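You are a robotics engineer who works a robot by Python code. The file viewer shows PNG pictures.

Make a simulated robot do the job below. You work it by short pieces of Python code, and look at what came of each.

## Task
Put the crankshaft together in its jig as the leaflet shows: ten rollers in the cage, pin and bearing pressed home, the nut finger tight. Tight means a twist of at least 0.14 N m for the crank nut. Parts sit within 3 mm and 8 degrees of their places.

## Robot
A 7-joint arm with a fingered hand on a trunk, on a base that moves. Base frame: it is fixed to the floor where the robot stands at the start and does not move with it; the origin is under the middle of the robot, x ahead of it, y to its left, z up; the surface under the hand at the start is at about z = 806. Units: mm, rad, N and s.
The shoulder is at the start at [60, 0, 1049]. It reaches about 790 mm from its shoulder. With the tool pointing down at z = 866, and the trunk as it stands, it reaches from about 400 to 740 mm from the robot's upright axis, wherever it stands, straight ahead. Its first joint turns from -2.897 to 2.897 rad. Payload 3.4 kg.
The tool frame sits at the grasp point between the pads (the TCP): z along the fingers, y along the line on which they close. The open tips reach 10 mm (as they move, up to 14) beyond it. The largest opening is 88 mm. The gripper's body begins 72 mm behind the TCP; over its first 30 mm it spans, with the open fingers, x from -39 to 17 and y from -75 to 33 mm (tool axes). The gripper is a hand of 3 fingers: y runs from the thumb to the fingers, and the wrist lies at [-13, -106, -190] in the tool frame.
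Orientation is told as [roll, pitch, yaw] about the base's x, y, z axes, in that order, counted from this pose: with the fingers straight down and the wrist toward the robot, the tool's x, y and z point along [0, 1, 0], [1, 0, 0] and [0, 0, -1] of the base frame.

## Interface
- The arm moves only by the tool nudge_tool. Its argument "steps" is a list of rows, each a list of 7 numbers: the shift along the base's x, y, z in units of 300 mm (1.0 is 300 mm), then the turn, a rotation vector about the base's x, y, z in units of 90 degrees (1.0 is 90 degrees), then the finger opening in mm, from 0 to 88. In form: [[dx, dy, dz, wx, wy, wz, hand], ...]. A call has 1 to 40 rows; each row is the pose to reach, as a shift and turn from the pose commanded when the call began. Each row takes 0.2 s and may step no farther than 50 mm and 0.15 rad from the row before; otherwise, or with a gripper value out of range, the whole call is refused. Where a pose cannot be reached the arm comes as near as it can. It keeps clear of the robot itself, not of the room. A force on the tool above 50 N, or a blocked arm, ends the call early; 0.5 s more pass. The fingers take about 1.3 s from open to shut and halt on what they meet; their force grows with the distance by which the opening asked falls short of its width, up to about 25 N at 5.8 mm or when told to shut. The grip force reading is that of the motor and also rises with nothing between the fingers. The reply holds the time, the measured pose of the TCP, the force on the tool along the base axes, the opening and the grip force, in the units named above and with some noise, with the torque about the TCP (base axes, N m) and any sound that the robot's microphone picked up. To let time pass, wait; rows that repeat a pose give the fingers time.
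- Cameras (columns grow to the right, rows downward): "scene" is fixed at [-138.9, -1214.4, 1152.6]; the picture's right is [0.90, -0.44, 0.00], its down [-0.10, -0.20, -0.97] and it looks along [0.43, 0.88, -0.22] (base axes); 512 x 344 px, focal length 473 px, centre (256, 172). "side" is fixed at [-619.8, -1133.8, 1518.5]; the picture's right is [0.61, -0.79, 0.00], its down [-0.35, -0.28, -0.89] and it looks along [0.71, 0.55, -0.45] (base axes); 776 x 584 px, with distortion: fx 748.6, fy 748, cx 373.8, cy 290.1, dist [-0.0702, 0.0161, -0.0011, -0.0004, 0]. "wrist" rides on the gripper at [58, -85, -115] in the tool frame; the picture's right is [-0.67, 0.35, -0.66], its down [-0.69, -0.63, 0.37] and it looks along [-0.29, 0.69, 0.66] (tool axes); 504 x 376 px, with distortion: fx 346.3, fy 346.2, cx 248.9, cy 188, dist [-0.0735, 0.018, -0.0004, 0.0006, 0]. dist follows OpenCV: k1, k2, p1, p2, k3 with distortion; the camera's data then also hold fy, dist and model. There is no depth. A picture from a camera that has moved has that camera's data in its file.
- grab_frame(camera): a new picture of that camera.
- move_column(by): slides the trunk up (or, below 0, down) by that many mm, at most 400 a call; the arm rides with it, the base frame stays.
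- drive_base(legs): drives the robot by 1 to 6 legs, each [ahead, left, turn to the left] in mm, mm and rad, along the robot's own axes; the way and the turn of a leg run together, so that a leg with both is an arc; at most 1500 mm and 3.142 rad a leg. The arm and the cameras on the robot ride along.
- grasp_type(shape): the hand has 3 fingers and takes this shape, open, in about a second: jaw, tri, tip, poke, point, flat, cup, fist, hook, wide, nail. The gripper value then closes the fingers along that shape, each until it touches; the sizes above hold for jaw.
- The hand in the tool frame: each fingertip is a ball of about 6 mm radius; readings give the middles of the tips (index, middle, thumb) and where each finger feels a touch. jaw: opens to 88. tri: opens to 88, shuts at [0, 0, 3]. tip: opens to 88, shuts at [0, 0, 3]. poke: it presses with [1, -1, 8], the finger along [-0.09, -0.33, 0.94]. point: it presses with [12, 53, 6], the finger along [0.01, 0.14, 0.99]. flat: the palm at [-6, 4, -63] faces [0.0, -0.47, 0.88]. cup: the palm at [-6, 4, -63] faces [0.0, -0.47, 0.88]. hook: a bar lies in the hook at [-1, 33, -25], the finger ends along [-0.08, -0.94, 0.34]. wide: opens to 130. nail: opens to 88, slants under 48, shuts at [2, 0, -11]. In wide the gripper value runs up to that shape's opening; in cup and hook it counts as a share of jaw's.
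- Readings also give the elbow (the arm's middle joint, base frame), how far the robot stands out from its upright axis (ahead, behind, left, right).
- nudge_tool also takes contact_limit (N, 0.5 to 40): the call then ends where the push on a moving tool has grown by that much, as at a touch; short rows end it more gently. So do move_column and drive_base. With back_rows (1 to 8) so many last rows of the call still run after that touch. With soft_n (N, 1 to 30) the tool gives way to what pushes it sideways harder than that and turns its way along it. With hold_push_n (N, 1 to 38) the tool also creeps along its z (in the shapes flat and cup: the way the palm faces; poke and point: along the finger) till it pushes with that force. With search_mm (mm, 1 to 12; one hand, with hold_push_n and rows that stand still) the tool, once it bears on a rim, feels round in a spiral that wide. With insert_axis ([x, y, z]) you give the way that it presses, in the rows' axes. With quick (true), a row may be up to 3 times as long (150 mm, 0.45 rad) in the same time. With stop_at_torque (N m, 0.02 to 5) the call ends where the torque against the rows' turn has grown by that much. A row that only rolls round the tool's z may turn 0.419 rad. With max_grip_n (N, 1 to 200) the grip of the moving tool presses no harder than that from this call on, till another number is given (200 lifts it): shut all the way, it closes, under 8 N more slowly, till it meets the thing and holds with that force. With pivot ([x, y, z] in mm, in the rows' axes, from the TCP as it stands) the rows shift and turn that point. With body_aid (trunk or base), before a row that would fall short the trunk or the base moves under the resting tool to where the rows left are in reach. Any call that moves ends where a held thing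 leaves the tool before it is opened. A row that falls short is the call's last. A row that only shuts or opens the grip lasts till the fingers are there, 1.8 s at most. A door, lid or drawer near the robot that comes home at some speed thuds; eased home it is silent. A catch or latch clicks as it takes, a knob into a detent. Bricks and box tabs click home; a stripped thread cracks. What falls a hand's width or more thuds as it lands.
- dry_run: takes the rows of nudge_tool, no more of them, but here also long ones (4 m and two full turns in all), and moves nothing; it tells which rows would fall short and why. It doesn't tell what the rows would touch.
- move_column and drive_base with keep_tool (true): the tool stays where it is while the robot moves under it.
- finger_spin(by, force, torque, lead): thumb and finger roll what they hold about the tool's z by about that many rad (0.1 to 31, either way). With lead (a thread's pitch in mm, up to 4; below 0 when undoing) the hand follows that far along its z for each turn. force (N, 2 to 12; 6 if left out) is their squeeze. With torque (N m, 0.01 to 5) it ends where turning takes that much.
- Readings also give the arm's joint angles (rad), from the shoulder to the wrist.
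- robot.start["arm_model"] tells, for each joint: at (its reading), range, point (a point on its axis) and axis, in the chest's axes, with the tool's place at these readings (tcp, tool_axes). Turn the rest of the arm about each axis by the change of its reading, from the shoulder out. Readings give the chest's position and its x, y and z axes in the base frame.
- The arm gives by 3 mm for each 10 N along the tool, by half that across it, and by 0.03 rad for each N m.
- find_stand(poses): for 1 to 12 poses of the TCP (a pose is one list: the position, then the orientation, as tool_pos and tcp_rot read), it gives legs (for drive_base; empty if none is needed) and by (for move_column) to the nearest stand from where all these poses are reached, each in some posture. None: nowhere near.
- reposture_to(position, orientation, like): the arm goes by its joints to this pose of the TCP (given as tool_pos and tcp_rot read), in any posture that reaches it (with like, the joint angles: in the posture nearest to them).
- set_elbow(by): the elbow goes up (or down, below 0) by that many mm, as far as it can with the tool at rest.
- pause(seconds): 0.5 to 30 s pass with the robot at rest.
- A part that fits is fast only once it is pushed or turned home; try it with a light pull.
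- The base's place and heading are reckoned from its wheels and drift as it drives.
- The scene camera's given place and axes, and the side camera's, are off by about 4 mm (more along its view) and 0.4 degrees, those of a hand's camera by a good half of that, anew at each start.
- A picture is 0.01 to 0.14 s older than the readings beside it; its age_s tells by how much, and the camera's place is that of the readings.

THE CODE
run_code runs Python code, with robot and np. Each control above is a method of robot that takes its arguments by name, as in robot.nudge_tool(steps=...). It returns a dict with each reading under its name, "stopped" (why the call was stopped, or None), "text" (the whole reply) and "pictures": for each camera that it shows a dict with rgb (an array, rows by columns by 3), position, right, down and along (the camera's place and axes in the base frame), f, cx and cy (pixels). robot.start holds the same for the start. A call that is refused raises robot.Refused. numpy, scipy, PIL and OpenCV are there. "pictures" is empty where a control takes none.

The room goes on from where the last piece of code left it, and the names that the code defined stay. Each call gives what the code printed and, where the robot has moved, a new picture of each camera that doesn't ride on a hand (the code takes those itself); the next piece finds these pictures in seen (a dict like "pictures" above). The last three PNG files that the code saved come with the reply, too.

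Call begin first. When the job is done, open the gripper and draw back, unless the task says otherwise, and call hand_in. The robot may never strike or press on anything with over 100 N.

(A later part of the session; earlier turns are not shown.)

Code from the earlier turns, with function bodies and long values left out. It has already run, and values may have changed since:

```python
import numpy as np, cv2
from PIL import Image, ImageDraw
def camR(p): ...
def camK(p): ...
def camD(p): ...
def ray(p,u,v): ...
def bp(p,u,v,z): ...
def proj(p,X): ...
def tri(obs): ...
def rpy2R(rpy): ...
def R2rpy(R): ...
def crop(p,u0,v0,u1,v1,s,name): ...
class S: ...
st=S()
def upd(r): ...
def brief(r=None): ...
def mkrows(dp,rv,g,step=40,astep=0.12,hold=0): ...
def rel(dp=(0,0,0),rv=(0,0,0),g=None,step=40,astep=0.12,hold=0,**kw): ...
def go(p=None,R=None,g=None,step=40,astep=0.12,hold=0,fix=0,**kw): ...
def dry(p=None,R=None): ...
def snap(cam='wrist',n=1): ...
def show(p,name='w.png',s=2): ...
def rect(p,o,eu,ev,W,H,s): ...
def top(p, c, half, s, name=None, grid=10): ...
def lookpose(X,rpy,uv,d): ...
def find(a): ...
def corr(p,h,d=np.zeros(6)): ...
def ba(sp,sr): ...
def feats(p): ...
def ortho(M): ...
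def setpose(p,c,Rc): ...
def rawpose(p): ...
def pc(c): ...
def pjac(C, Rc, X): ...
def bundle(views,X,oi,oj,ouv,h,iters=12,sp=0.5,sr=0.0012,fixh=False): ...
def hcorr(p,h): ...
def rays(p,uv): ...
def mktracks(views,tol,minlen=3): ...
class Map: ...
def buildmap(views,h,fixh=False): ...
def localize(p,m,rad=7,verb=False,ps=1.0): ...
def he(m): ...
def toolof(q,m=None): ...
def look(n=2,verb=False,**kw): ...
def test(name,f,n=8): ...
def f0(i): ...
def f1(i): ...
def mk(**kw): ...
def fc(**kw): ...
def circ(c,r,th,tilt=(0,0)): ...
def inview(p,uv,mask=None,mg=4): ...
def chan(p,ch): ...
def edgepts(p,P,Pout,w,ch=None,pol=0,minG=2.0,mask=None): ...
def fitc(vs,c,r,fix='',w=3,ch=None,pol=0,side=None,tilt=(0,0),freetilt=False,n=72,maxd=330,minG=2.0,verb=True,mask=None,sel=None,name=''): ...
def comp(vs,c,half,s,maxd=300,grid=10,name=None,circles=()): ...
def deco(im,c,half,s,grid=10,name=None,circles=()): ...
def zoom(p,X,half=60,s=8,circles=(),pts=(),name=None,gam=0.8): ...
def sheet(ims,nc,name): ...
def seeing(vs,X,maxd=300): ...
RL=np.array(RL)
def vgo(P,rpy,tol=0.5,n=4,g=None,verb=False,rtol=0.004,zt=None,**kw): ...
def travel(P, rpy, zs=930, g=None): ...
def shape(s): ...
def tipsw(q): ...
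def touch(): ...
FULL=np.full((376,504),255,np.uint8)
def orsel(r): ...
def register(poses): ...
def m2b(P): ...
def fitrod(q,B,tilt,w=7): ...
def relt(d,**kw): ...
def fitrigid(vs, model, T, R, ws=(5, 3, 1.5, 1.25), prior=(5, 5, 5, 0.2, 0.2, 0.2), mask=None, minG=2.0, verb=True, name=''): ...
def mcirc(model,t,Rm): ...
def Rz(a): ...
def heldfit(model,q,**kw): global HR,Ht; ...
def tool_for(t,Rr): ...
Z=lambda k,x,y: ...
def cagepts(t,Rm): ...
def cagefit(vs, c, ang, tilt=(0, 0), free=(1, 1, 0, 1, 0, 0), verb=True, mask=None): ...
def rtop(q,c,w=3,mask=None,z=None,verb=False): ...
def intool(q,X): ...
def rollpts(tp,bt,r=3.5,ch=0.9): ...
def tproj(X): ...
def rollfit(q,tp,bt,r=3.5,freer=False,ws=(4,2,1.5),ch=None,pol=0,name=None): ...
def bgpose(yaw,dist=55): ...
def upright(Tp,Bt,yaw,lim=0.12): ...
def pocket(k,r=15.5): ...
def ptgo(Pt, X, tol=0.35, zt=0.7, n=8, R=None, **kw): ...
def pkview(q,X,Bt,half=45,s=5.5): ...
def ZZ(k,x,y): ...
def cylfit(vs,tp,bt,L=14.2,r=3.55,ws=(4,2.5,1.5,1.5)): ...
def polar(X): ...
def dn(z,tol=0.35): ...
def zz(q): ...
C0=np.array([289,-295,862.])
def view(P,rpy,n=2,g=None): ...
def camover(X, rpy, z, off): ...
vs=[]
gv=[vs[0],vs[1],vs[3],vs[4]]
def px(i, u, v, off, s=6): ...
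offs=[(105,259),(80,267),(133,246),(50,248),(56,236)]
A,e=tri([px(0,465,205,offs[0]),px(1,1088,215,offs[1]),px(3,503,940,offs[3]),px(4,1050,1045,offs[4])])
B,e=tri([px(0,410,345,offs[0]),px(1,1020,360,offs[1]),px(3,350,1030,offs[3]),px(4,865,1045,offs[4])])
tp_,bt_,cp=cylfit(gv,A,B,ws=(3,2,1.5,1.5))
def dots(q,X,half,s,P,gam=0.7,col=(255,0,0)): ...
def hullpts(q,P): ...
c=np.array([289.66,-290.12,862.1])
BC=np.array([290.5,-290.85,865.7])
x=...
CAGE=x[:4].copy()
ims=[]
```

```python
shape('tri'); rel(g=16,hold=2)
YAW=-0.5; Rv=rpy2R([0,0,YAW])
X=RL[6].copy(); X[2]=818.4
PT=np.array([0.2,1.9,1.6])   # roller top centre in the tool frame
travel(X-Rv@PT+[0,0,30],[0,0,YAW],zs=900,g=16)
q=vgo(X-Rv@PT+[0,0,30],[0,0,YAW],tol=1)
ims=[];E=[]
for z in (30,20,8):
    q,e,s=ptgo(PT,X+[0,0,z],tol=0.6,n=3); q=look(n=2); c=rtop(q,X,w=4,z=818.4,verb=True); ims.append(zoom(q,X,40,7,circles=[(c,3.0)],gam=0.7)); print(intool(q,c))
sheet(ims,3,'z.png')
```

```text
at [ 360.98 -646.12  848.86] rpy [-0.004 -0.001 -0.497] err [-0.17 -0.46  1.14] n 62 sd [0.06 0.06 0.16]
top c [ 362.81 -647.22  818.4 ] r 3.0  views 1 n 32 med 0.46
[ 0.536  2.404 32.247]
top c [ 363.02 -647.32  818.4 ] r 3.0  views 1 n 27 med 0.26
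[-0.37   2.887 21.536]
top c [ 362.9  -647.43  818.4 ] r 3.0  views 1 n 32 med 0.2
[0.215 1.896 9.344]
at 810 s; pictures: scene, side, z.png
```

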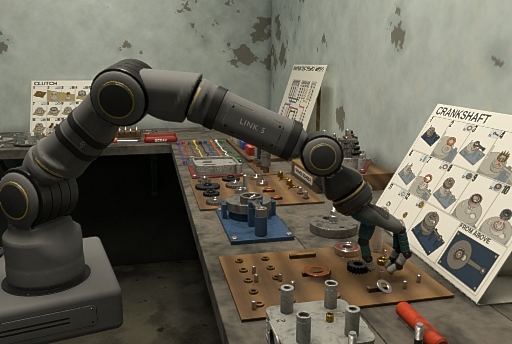

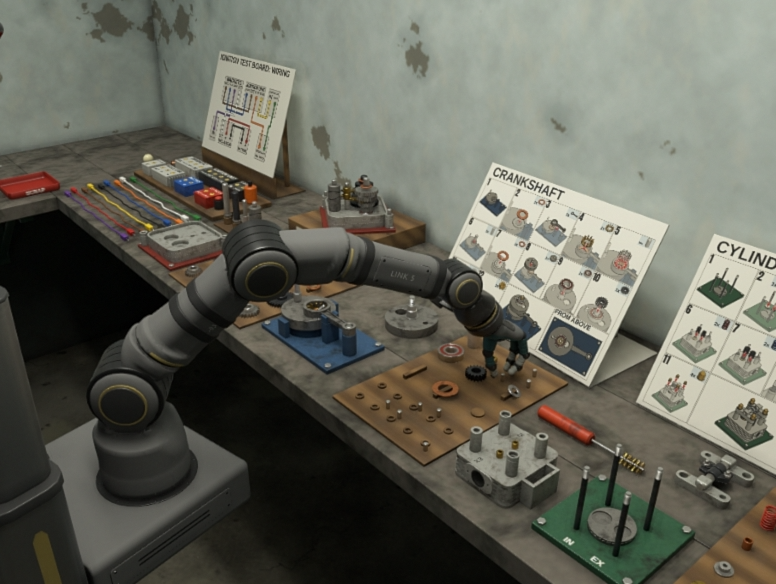

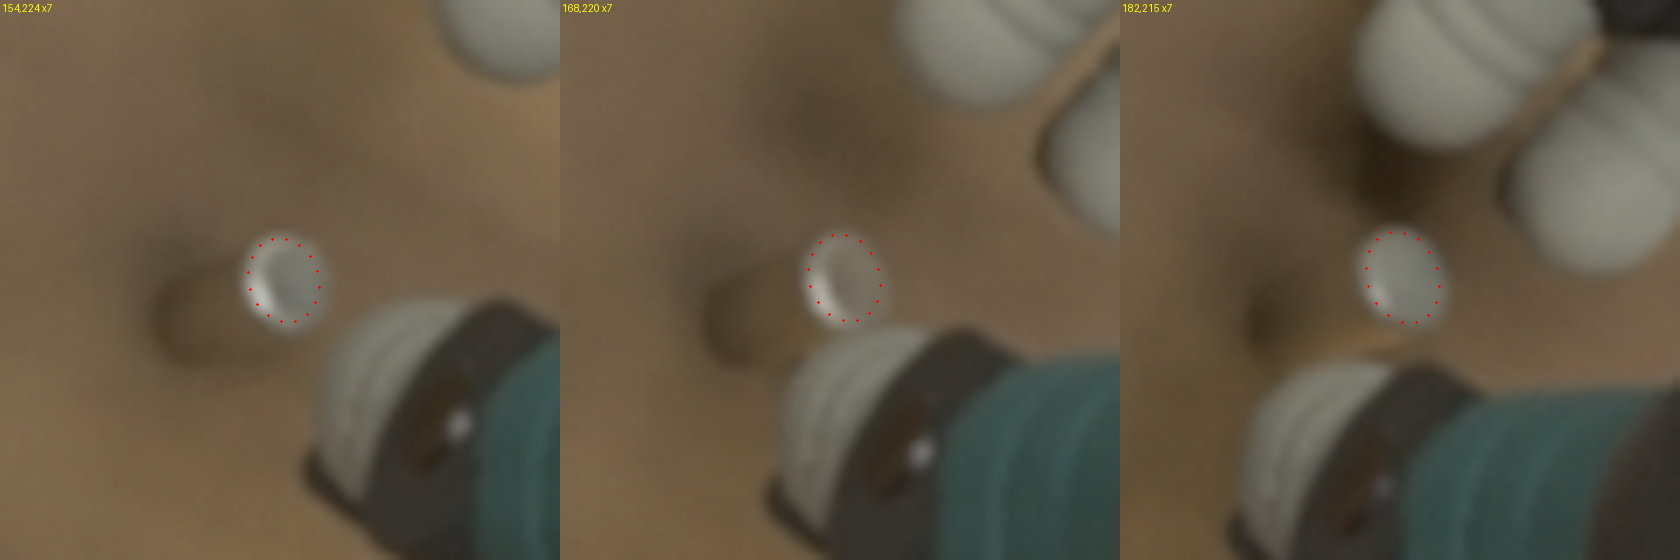

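```python
X=c.copy(); PT=np.array([0.2,1.7,1.1])
q,e,s=ptgo(PT,X+[0,0,3],tol=0.5,n=2); q,e,s=ptgo(PT,X,tol=0.3,zt=0.35,n=8); print(e,intool(q,X))
ims=[zoom(q,X,35,7,circles=[(X,3.0)],gam=0.7)]
for g in (10,7,4,0):
    rel(g=g,hold=2,max_grip_n=4); q=look(n=2); print(g,intool(q,X).round(2),st.r['finger_gap'],st.r['grip_force'],st.r.get('mean force')); touch(); ims.append(zoom(q,X,35,7,circles=[(X,3.0)],gam=0.7))
    if st.r['grip_force']>2.5: break
sheet(ims,3,'z.png')
```

```text
[-0.218 -0.38  -0.637] [-0.235  1.69   1.738]
10 [-0.43  1.61  1.79] 10.7 0.1 [-0.08, 0.03, -0.07]
    [] [[6.7, 11.3, 3.0], [-7.5, 10.9, 3.2], [-0.1, -11.3, 1.8]]
7 [-0.47  1.62  1.77] 8.0 0.1 [0.09, -0.02, 0.12]
    [] [[7.4, 9.4, 2.4], [-7.0, 9.6, 2.6], [0.4, -9.0, 2.0]]
4 [-0.51  1.65  1.77] 7.7 3.8 [0.22, 0.21, 0.02]
    ['touch: [[2.5, 4.6, 1.1], [-1.0, 4.9, 2.4], [-0.3, 0.1, 1.9]]'] [[6.7, 8.4, 3.2], [-6.7, 7.2, 1.4], [0.1, -5.1, 1.3]]
at 819 s; pictures: scene, side, z.png
```

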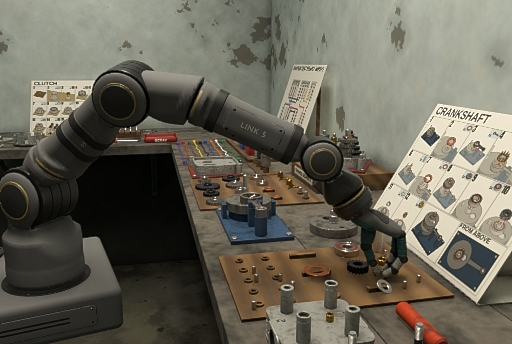

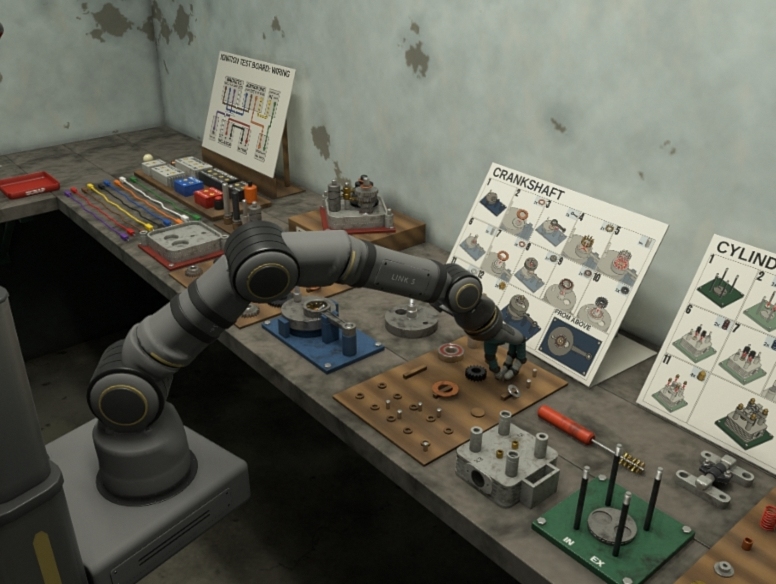

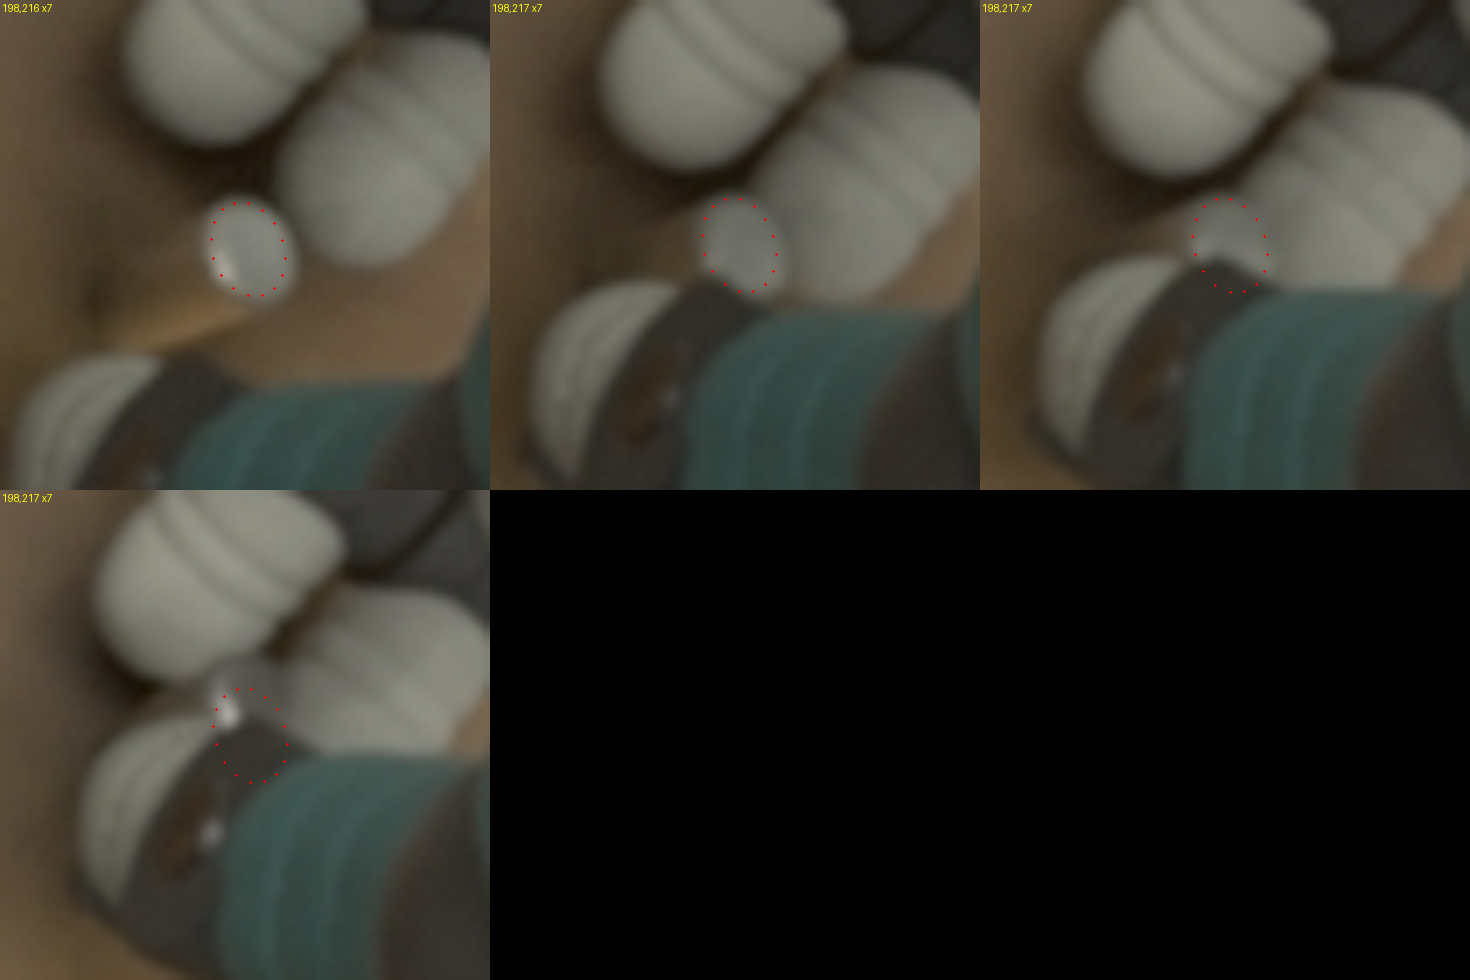

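```python
rel(g=0,hold=2,max_grip_n=4); touch()
ims=[]
for dz in (4,12,30):
    rel([0,0,dz],step=5,hold=1); q=look(n=3); ims.append(zoom(q,q['P']+q['R']@[0,2,6],30,9,gam=0.6)); touch()
sheet(ims,3,'z.png')
sc=np.array([-138.9,-1214.4,1152.6]); al=np.array([0.43,0.88,-0.22])
print(st.r['chest position'] if 'chest position' in st.r else [k for k in st.r])
for d in (120,160,220,300):
    for rpy in ([0,0,-1.5],[0,-0.5,-1.5]):
        P=sc+d*al+[0,0,-0.15*d]; print(d,rpy,P.round(0),dry(P,rpy)[:150].replace('\n',' '))
```

```text
['touch: [[3.3, 4.3, 1.2], [-2.8, 4.5, 1.3], [0.6, -0.1, 2.5]]'] [[6.7, 8.4, 3.2], [-6.7, 7.2, 1.4], [-0.3, -5.6, 2.0]]
    ['touch: [[3.7, 4.4, 2.2], [-3.0, 5.7, 3.4], [-0.2, 0.2, 1.8]]'] [[6.7, 8.4, 3.2], [-6.7, 7.2, 1.4], [-0.3, -5.6, 2.0]]
    ['touch: [[4.3, 5.0, 2.0], [-2.8, 4.3, 2.2], [-0.4, -0.1, 1.6]]'] [[6.7, 8.4, 3.2], [-6.7, 7.2, 1.4], [-0.3, -5.6, 2.0]]
    ['touch: [[4.0, 5.4, 2.5], [-3.0, 5.4, 2.7], [-0.2, -0.2, 2.3]]'] [[6.7, 8.4, 3.2], [-6.6, 7.2, 2.8], [-0.3, -5.3, 2.6]]
[-197.6, -327.6, 931.8]
120 [0, 0, -1.5] [  -87. -1109.  1108.] would fall short: row 10, 11, 12, 13, 14, 15, 16, 17, 18 (row 10: the arm is stretched; short by 17.0 mm and 0.017 rad; no clear posture reaches the l
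120 [0, -0.5, -1.5] [  -87. -1109.  1108.] would fall short: row 14, 15, 16, 17, 18 (row 14: the arm is stretched; short by 25.0 mm and 0.035 rad; no clear posture reaches the last pose from he
160 [0, 0, -1.5] [  -70. -1074.  1093.] would fall short: row 11, 12, 13, 14, 15, 16, 17 (row 11: the arm is stretched; short by 39.0 mm and 0.052 rad; no clear posture reaches the last pose
160 [0, -0.5, -1.5] [  -70. -1074.  1093.] would fall short: row 15, 16, 17 (row 15: the arm is stretched; short by 34.0 mm and 0.052 rad; no clear posture reaches the last pose from here; it d
220 [0, 0, -1.5] [  -44. -1021.  1071.] would fall short: row 11, 12, 13, 14, 15 (row 11: the arm is stretched; short by 29.0 mm and 0.052 rad; no clear posture reaches the last pose from he
220 [0, -0.5, -1.5] [  -44. -1021.  1071.] would fall short: row 15 (row 15: the arm is stretched; short by 3.0 mm and 0.0 rad; the last pose is in reach with the trunk moved by 150.0 mm; with 
300 [0, 0, -1.5] [ -10. -950. 1042.] would fall short: row 12, 13 (row 12: the arm is stretched; short by 27.0 mm and 0.052 rad; the last pose is in reach with the trunk moved by 100.0 mm
300 [0, -0.5, -1.5] [ -10. -950. 1042.] every row is in reach fingertips at the last pose, as now bent (base frame): [[-3.0, -960.0, 1043.0], [-17.0, -960.0, 1043.0], [-11.0, -949.0, 1038.0]
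at 824 s; pictures: scene, side, z.png
```

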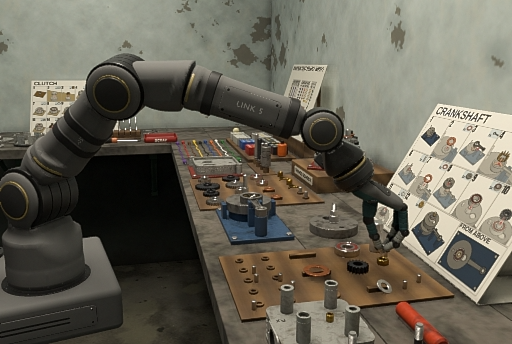

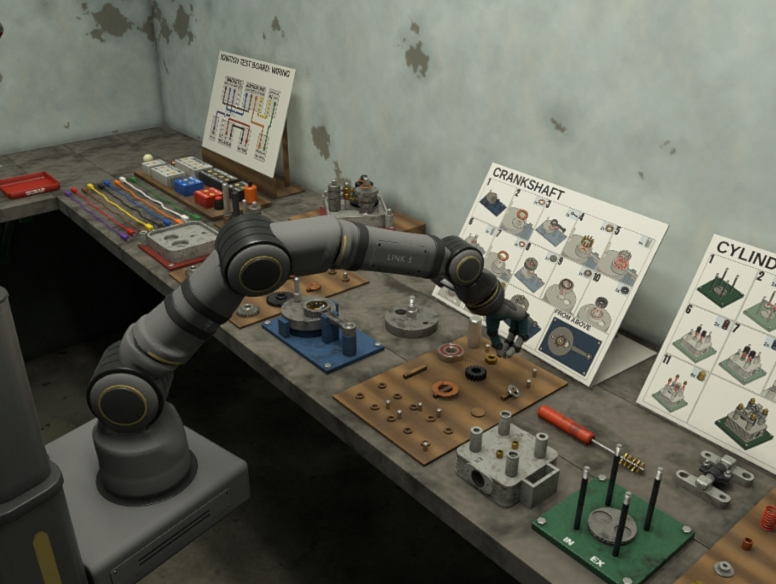

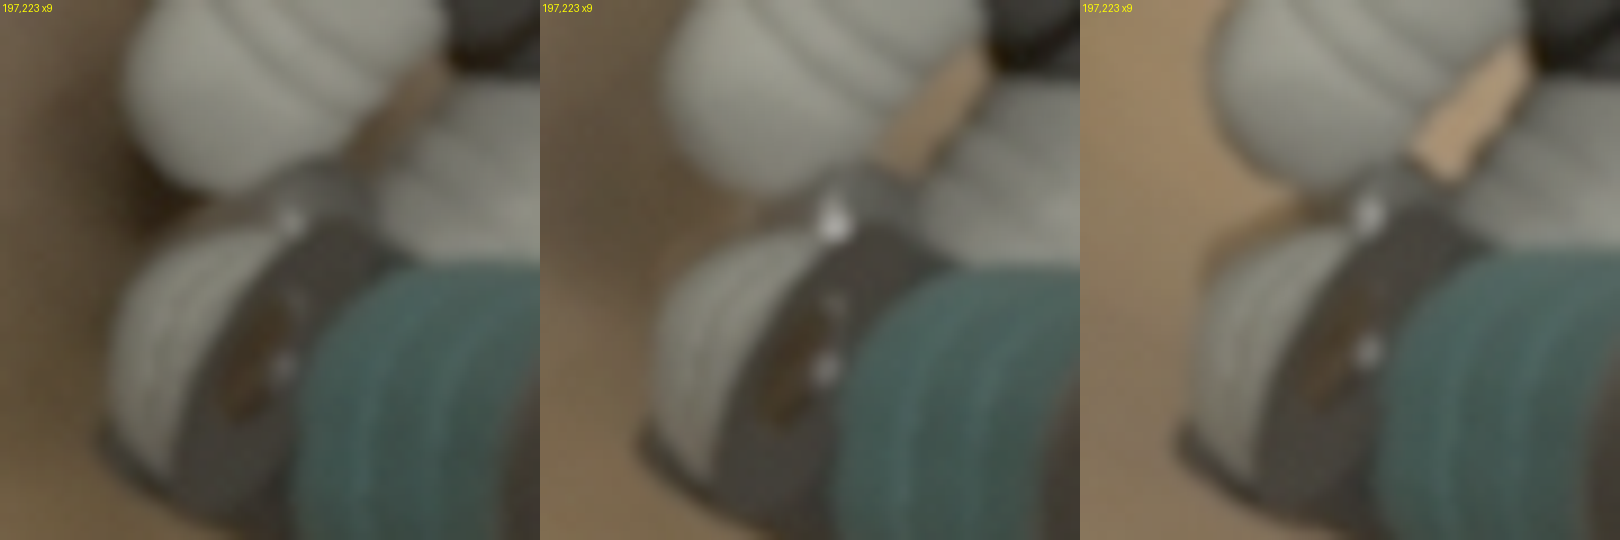

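```python
qa=q
Xs=np.array([305,-645,818.4]); PT=np.array([0.2,3.5,1.77])
travel(Xs-Rv@PT+[0,0,15],[0,0,YAW],zs=865)
q=vgo(Xs-Rv@PT+[0,0,15],[0,0,YAW],tol=1)
qh=look(n=4)
for z in (5,2,0.3):
    q,e,s=ptgo(PT,Xs+[0,0,z],tol=1.5,zt=0.4,n=5,contact_limit=2); print(z,e,s,st.r.get('mean force'))
ims=[zoom(q,Xs,35,7,gam=0.7)]; q0=q
for g in (7,10,16):
    rel(g=g,hold=2); q=look(n=2); print(g,q['P'],st.r['finger_gap'],st.r['grip_force']); ims.append(zoom(q,Xs,35,7,gam=0.7))
c=rtop(q,Xs,w=6,z=818.4,verb=True); c=rtop(q,c,w=3,z=818.4,verb=True); print('in tool at release',intool(q0,c)); ims.append(zoom(q,Xs,35,7,circles=[(c,3)],gam=0.7))
sheet(ims,3,'z.png')
```

```text
at [ 302.07 -644.43  835.71] rpy [ 0.005 -0.006 -0.497] err [-0.24  0.94 -0.54] n 61 sd [0.06 0.06 0.16]
5 [ 1.298 -0.621 -0.329] None None
2 [-0.004  0.395  0.286] None None
0.3 [ 0.025 -0.374  0.314] None None
7 [ 301.686 -643.162  820.527] 6.1 0.0
10 [ 301.58  -643.13   820.706] 8.3 0.1
16 [ 301.528 -643.083  820.724] 13.3 0.0
top c [ 303.63 -643.53  818.4 ] r 3.0  views 1 n 32 med 0.19
top c [ 303.63 -643.53  818.4 ] r 3.0  views 1 n 32 med 0.19
in tool at release [0.52  1.796 1.75 ]
at 836 s; pictures: scene, side, z.png
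```

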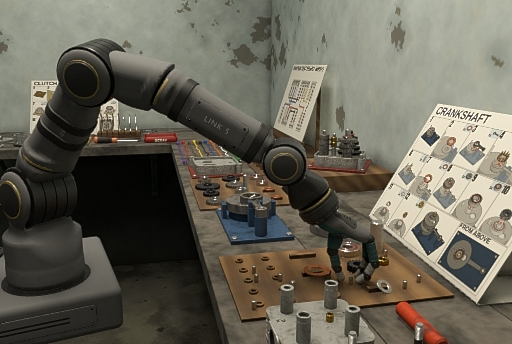

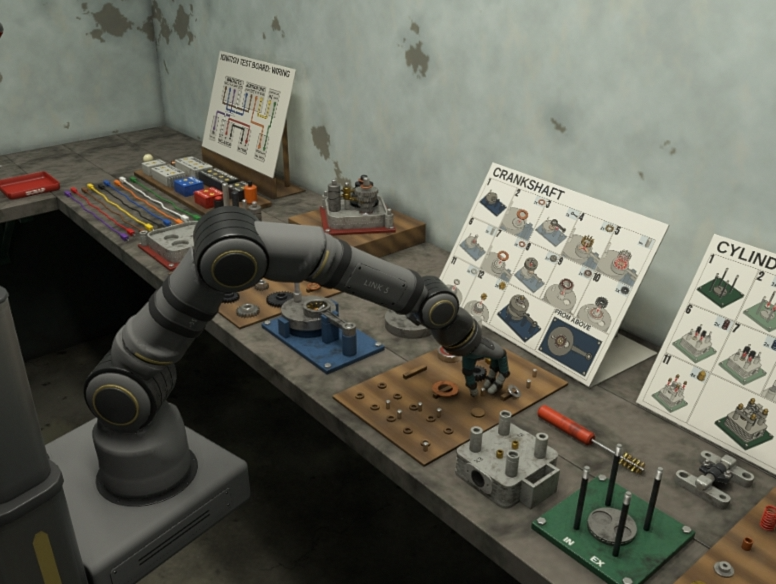

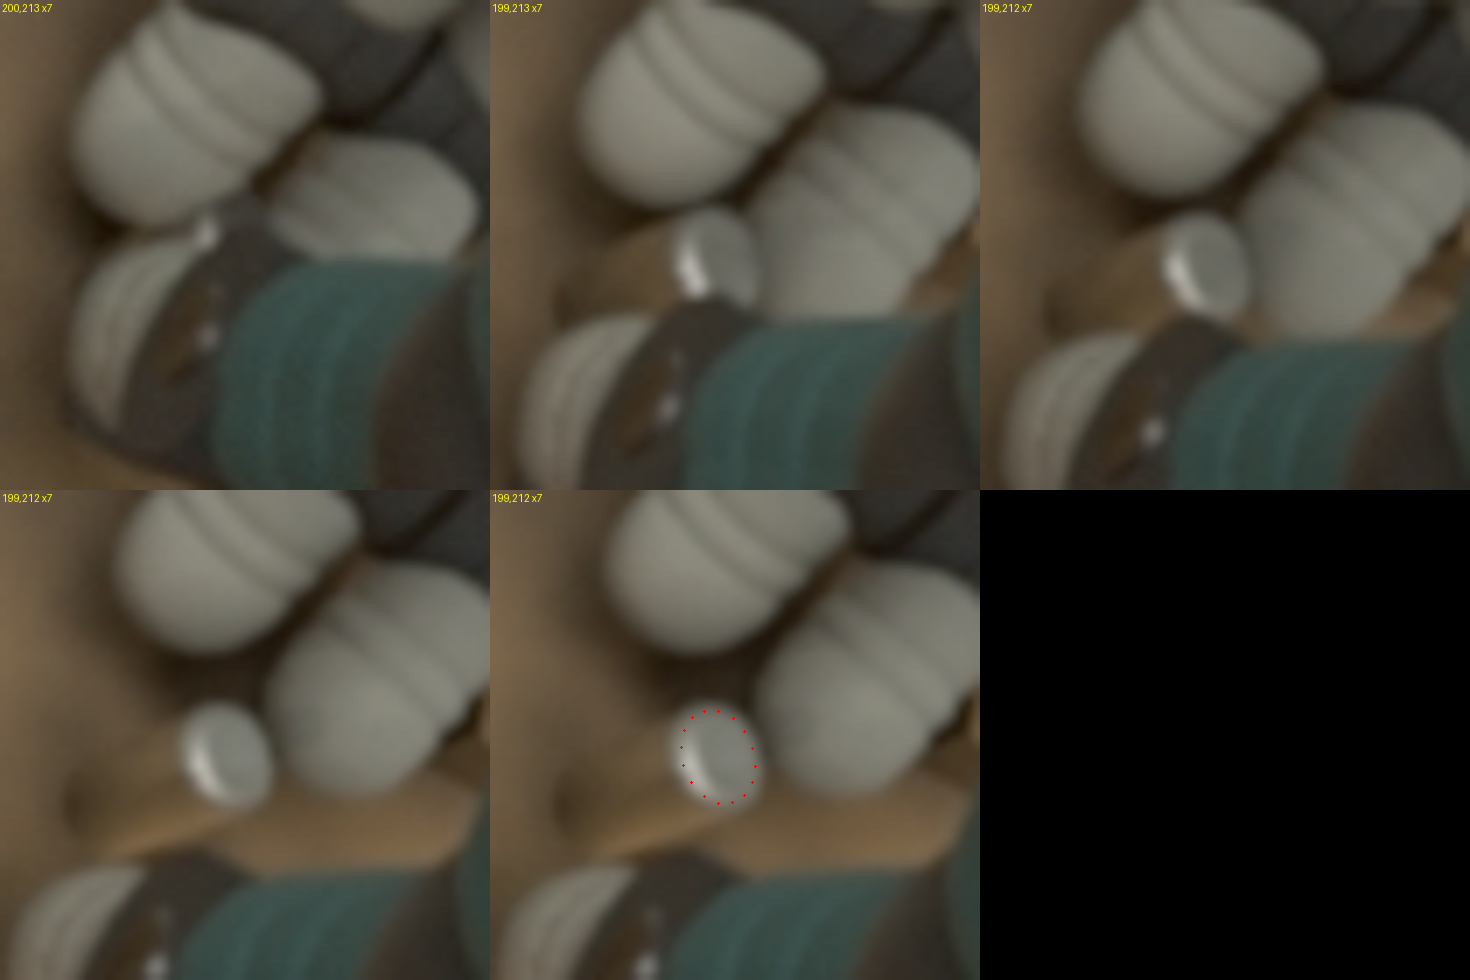

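```python
X=c.copy(); LOG=[]
def trial(PT,f=3,lift=8,seq=(8,0),name=''):
    global X
    q,e,s=ptgo(PT,X,tol=0.3,zt=0.35,n=10); q=look(n=2); X=rtop(q,X,w=3,z=818.4); p0=intool(q,X)
    for g in seq: rel(g=g,hold=2,max_grip_n=f)
    tch=[l for l in st.r['text'].split('\n') if 'touch' in l]; gf=st.r['grip_force']; gap=st.r['finger_gap']; q1=look(n=1); z0=q1['P'][2]
    rel([0,0,lift],step=4,hold=1); upd(robot.pause(seconds=3)); qh=look(n=4); tips=st.r['fingertips']
    Pn=p0.copy(); q0,e,s=ptgo(Pn,X+[0,0,2],tol=1.5,zt=0.6,n=4); q0,e,s=ptgo(Pn,X+[0,0,0.3],tol=1.5,zt=0.3,n=6,contact_limit=2)
    for g in (8,16): rel(g=g,hold=2)
    q=look(n=2); c=rtop(q,X,w=6,z=818.4); c=rtop(q,c,w=3,z=818.4); p1=intool(q0,c); fit=st.fit; X=c
    print(name,'before',p0.round(2),'after',p1.round(2),'gap',gap,'gf',gf,'tips',tips,tch,fit)
    LOG.append(dict(p0=p0,p1=p1,qh=qh,tips=tips))
    return zoom(qh,qh['P']+qh['R']@[0,2,6],25,8,gam=0.6),fit
ims=[]
for i in range(4):
    im,fit=trial(np.array([0.3,3.0,0.9])); ims.append(im)
    if fit[0]<20 or fit[1]>0.6: break
sheet(ims,4,'z.png'); show(look(n=1))
```

```text
before [0.21 3.14 0.59] after [1.28 1.34 0.98] gap 0.0 gf 3.5 tips [[7.6, 4.9, 4.0], [-7.5, 4.9, 3.9], [0.2, -6.3, 3.5]] ['touch: [[3.9, 4.3, 4.1], [-3.4, 2.3, 4.1], [0.1, -1.2, 3.4]]'] (32, np.float64(0.2123006727496413))
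 before [0.35 2.68 1.02] after [1.91 1.32 1.09] gap 0.0 gf 2.9 tips [[7.0, 5.7, 3.7], [-6.9, 3.3, 2.7], [-0.2, -5.2, 1.5]] ['touch: [[3.4, 4.1, 2.8], [-2.7, 3.5, 2.9], [-0.3, -0.9, 3.2]]'] (32, np.float64(0.29356296875044496))
 before [0.26 2.67 0.98] after [0.57 4.76 1.51] gap 0.0 gf 3.0 tips [[6.8, 6.2, 4.2], [-8.2, 1.0, 3.4], [-0.2, -4.8, 3.5]] ['touch: [[4.4, 3.9, 2.6], [-3.2, 1.6, 3.5], [0.0, -2.4, 2.8]]'] (32, np.float64(0.22573348797209264))
 before [0.66 2.91 0.98] after [4.32 1.76 1.3 ] gap 0.0 gf 3.2 tips [[6.5, -2.4, 2.3], [-6.9, 2.7, 2.6], [0.0, -2.8, 2.5]] ['touch: [-, [-3.3, 4.8, 1.2], -]'] (11, np.float64(0.10622922092964573))
at 902 s; pictures: scene, side, z.png, w.png
```

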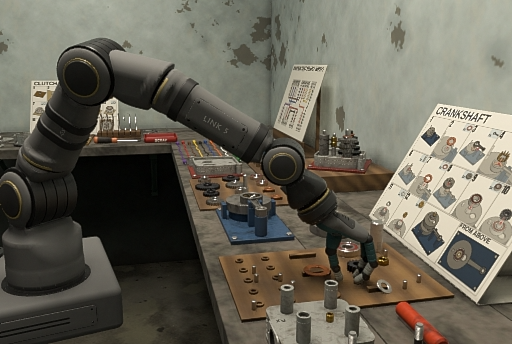

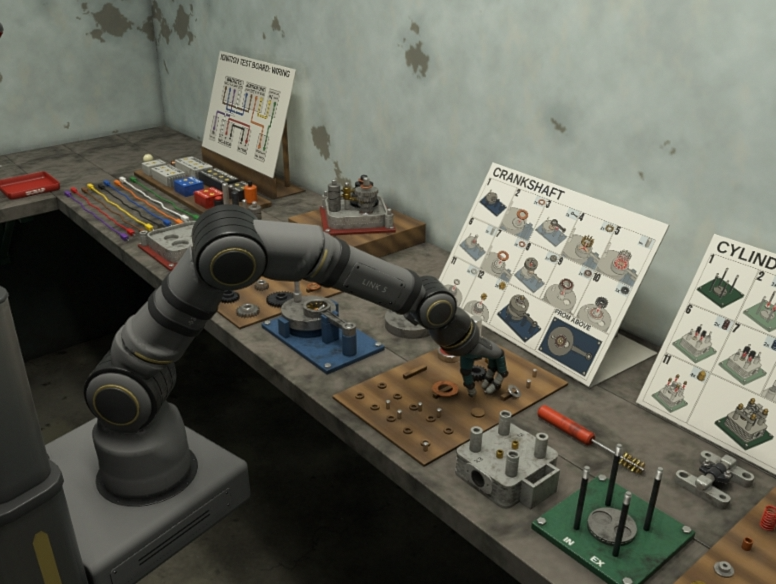

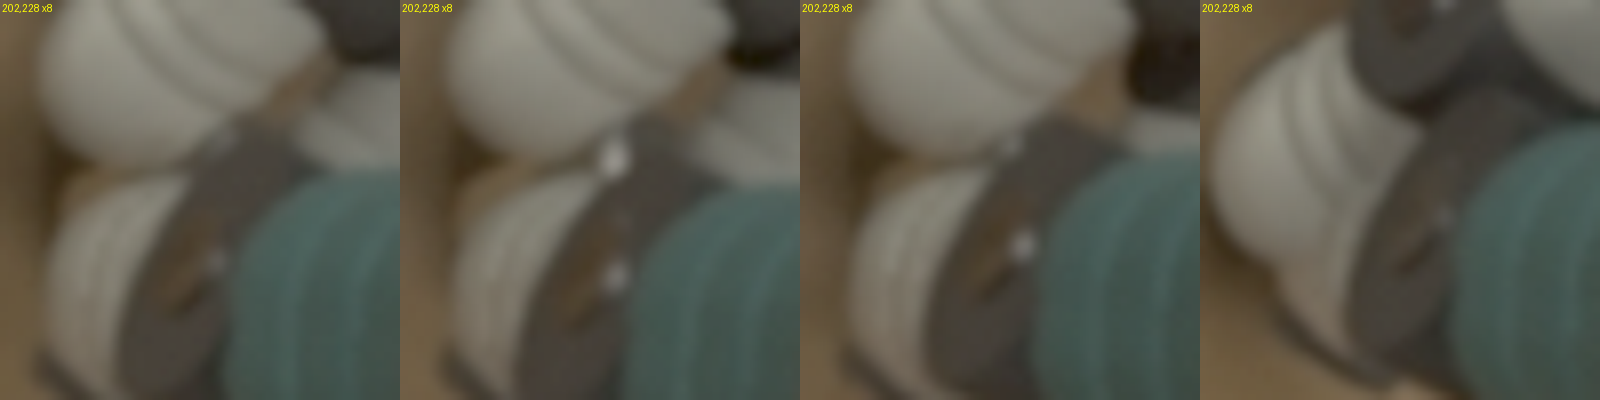

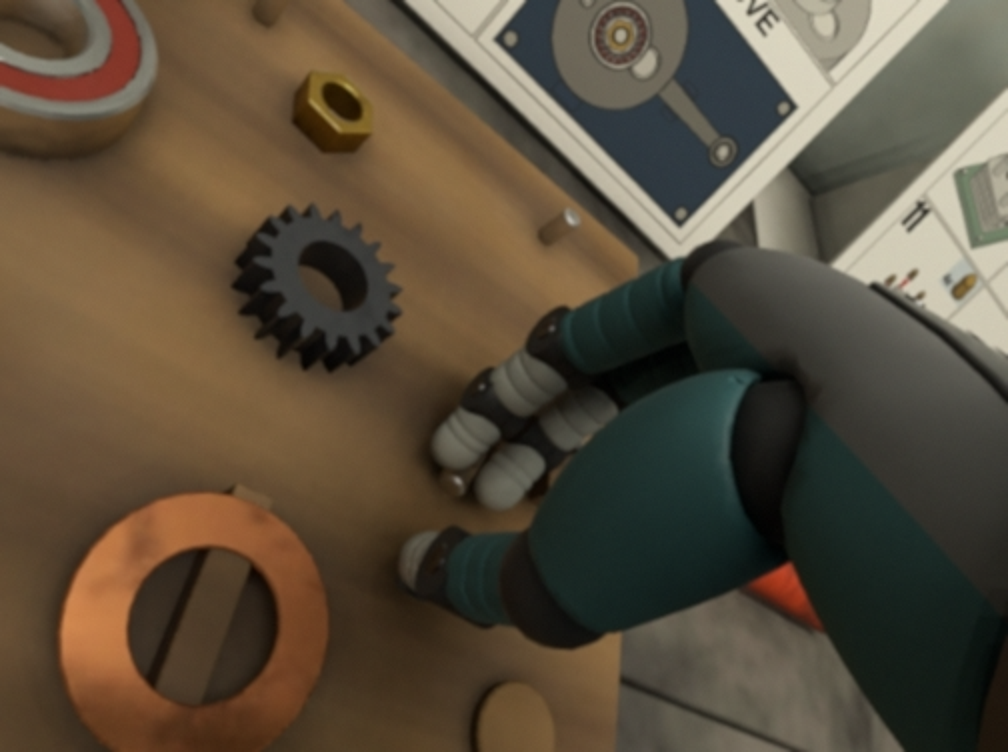

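```python
rel([0,0,25],step=8,hold=1); rel(g=40,hold=1); q=look(n=2); upd(robot.pause(seconds=2)); q2=look(n=2); show(q2)
sheet([zoom(a,[305,-645,808],40,7,gam=0.7) for a in (q,q2)],2,'z.png')
```

```text
at 906 s; pictures: scene, side, w.png, z.png
```

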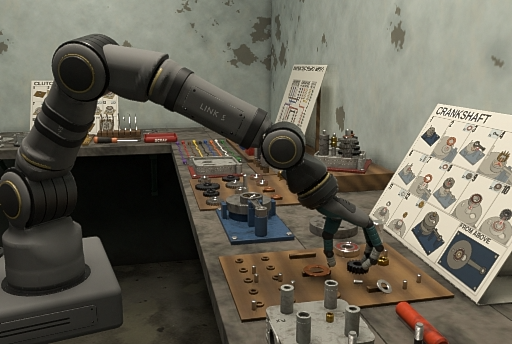

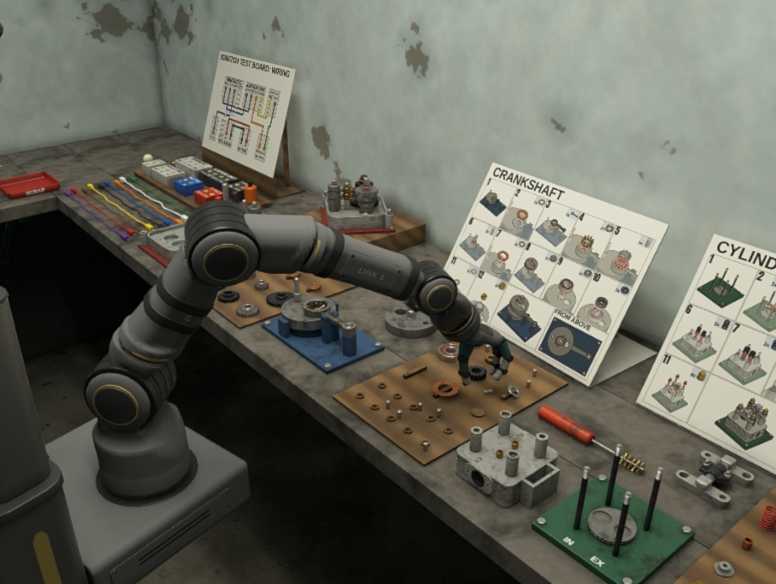

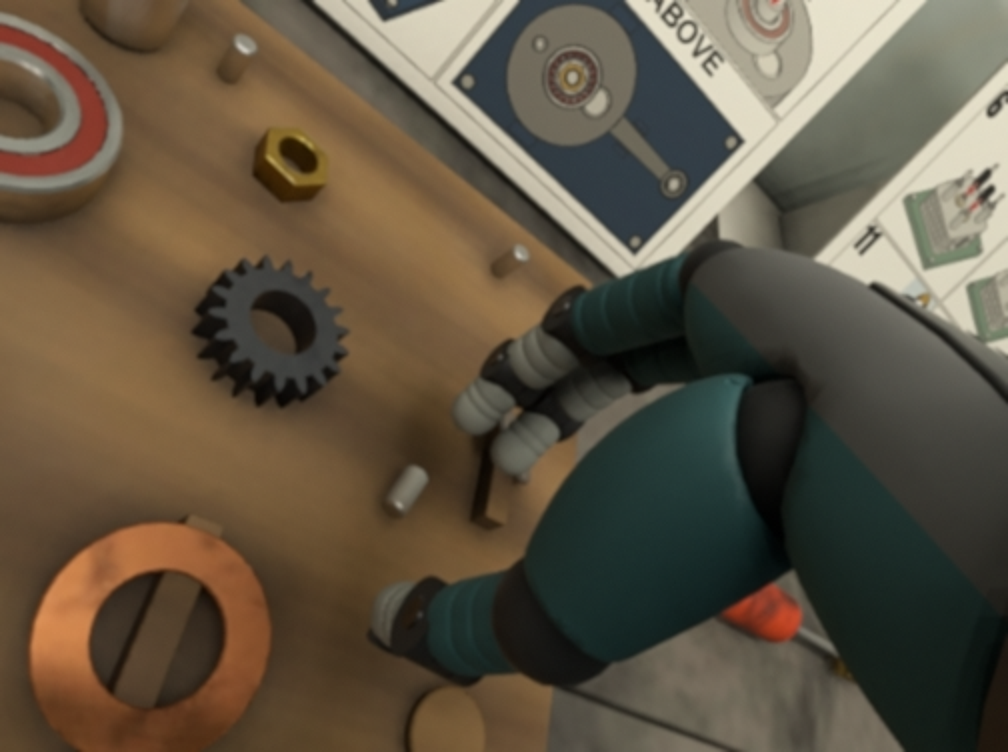

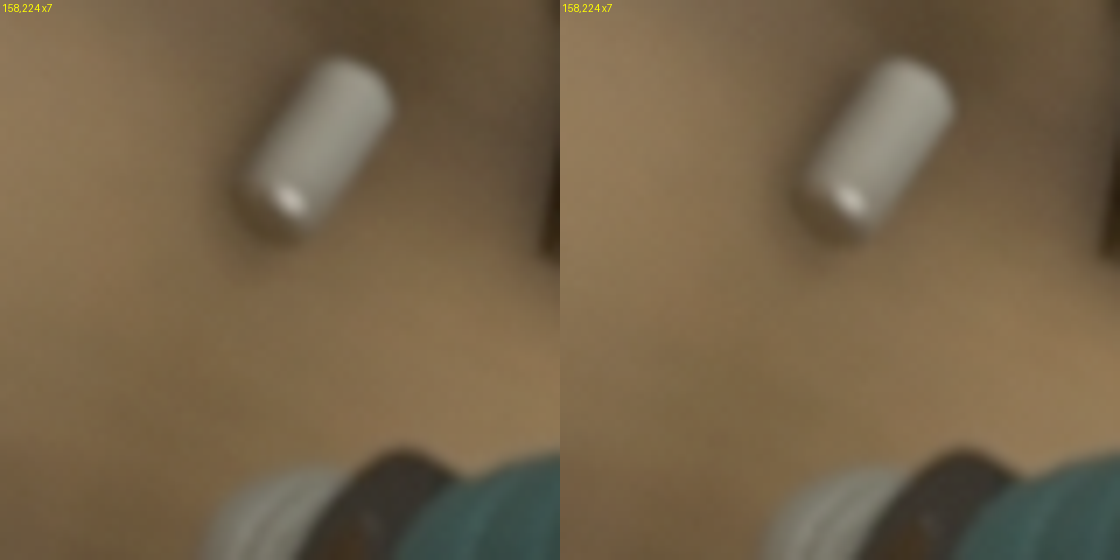

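```python
A=bp(q2,158+272/7,224+212/7,807.7); B=bp(q2,158+355/7,224+88/7,807.7); print(A,B,np.linalg.norm(A-B))
v1=q2; rel([0,0,15]); v2=view([300,-625,865],[0,0,-1.2]); v3=view([290,-660,865],[0,0,0.1])
lt,lb,cp=cylfit([v1,v2,v3],B,A); print(lt,lb)
shape('nail'); ims=[]
for g in (30,20,14,10,7,4):
    rel(g=g,hold=3,max_grip_n=2); q=look(n=3); print(g,q['tips'],st.r['finger_gap']); ims.append(zoom(q,q['P']+q['R']@[2,0,-8],40,7.5,gam=0.6))
rel(g=20,hold=1)
sheet(ims,3,'z.png'); sheet([dots(a,(lt+lb)/2,30,8,hullpts(a,cp)) for a in (v1,v2,v3)],3,'z2.png')
```

```text
[ 310.291 -644.409  807.7  ] [ 321.792 -651.532  807.7  ] 13.52870894892696
cyl centre [ 315.66 -647.25  807.69] axis [ 0.845 -0.524  0.11 ] tilt 83.7 n 189 med 0.25
[ 321.657 -650.964  808.465] [ 309.659 -643.53   806.905]
30 [[0.8, 21.8, -11.7], [-8.1, -2.6, -40.2], [0.5, -22.5, -12.1]] 30.7
20 [[2.0, 16.3, -10.8], [-8.1, -2.6, -40.2], [2.0, -17.3, -11.7]] 20.8
14 [[2.2, 13.2, -11.7], [-6.6, -2.9, -39.8], [1.9, -13.7, -12.2]] 15.6
10 [[1.8, 10.8, -11.5], [-6.8, -3.0, -42.0], [1.8, -11.6, -12.3]] 11.1
7 [[2.9, 9.5, -11.1], [-7.4, -4.2, -39.4], [1.7, -11.2, -11.6]] 8.4
4 [[3.2, 9.5, -9.8], [-7.2, -3.0, -39.6], [2.5, -8.7, -11.4]] 5.4
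at 924 s; pictures: scene, side, z.png, z2.png
```

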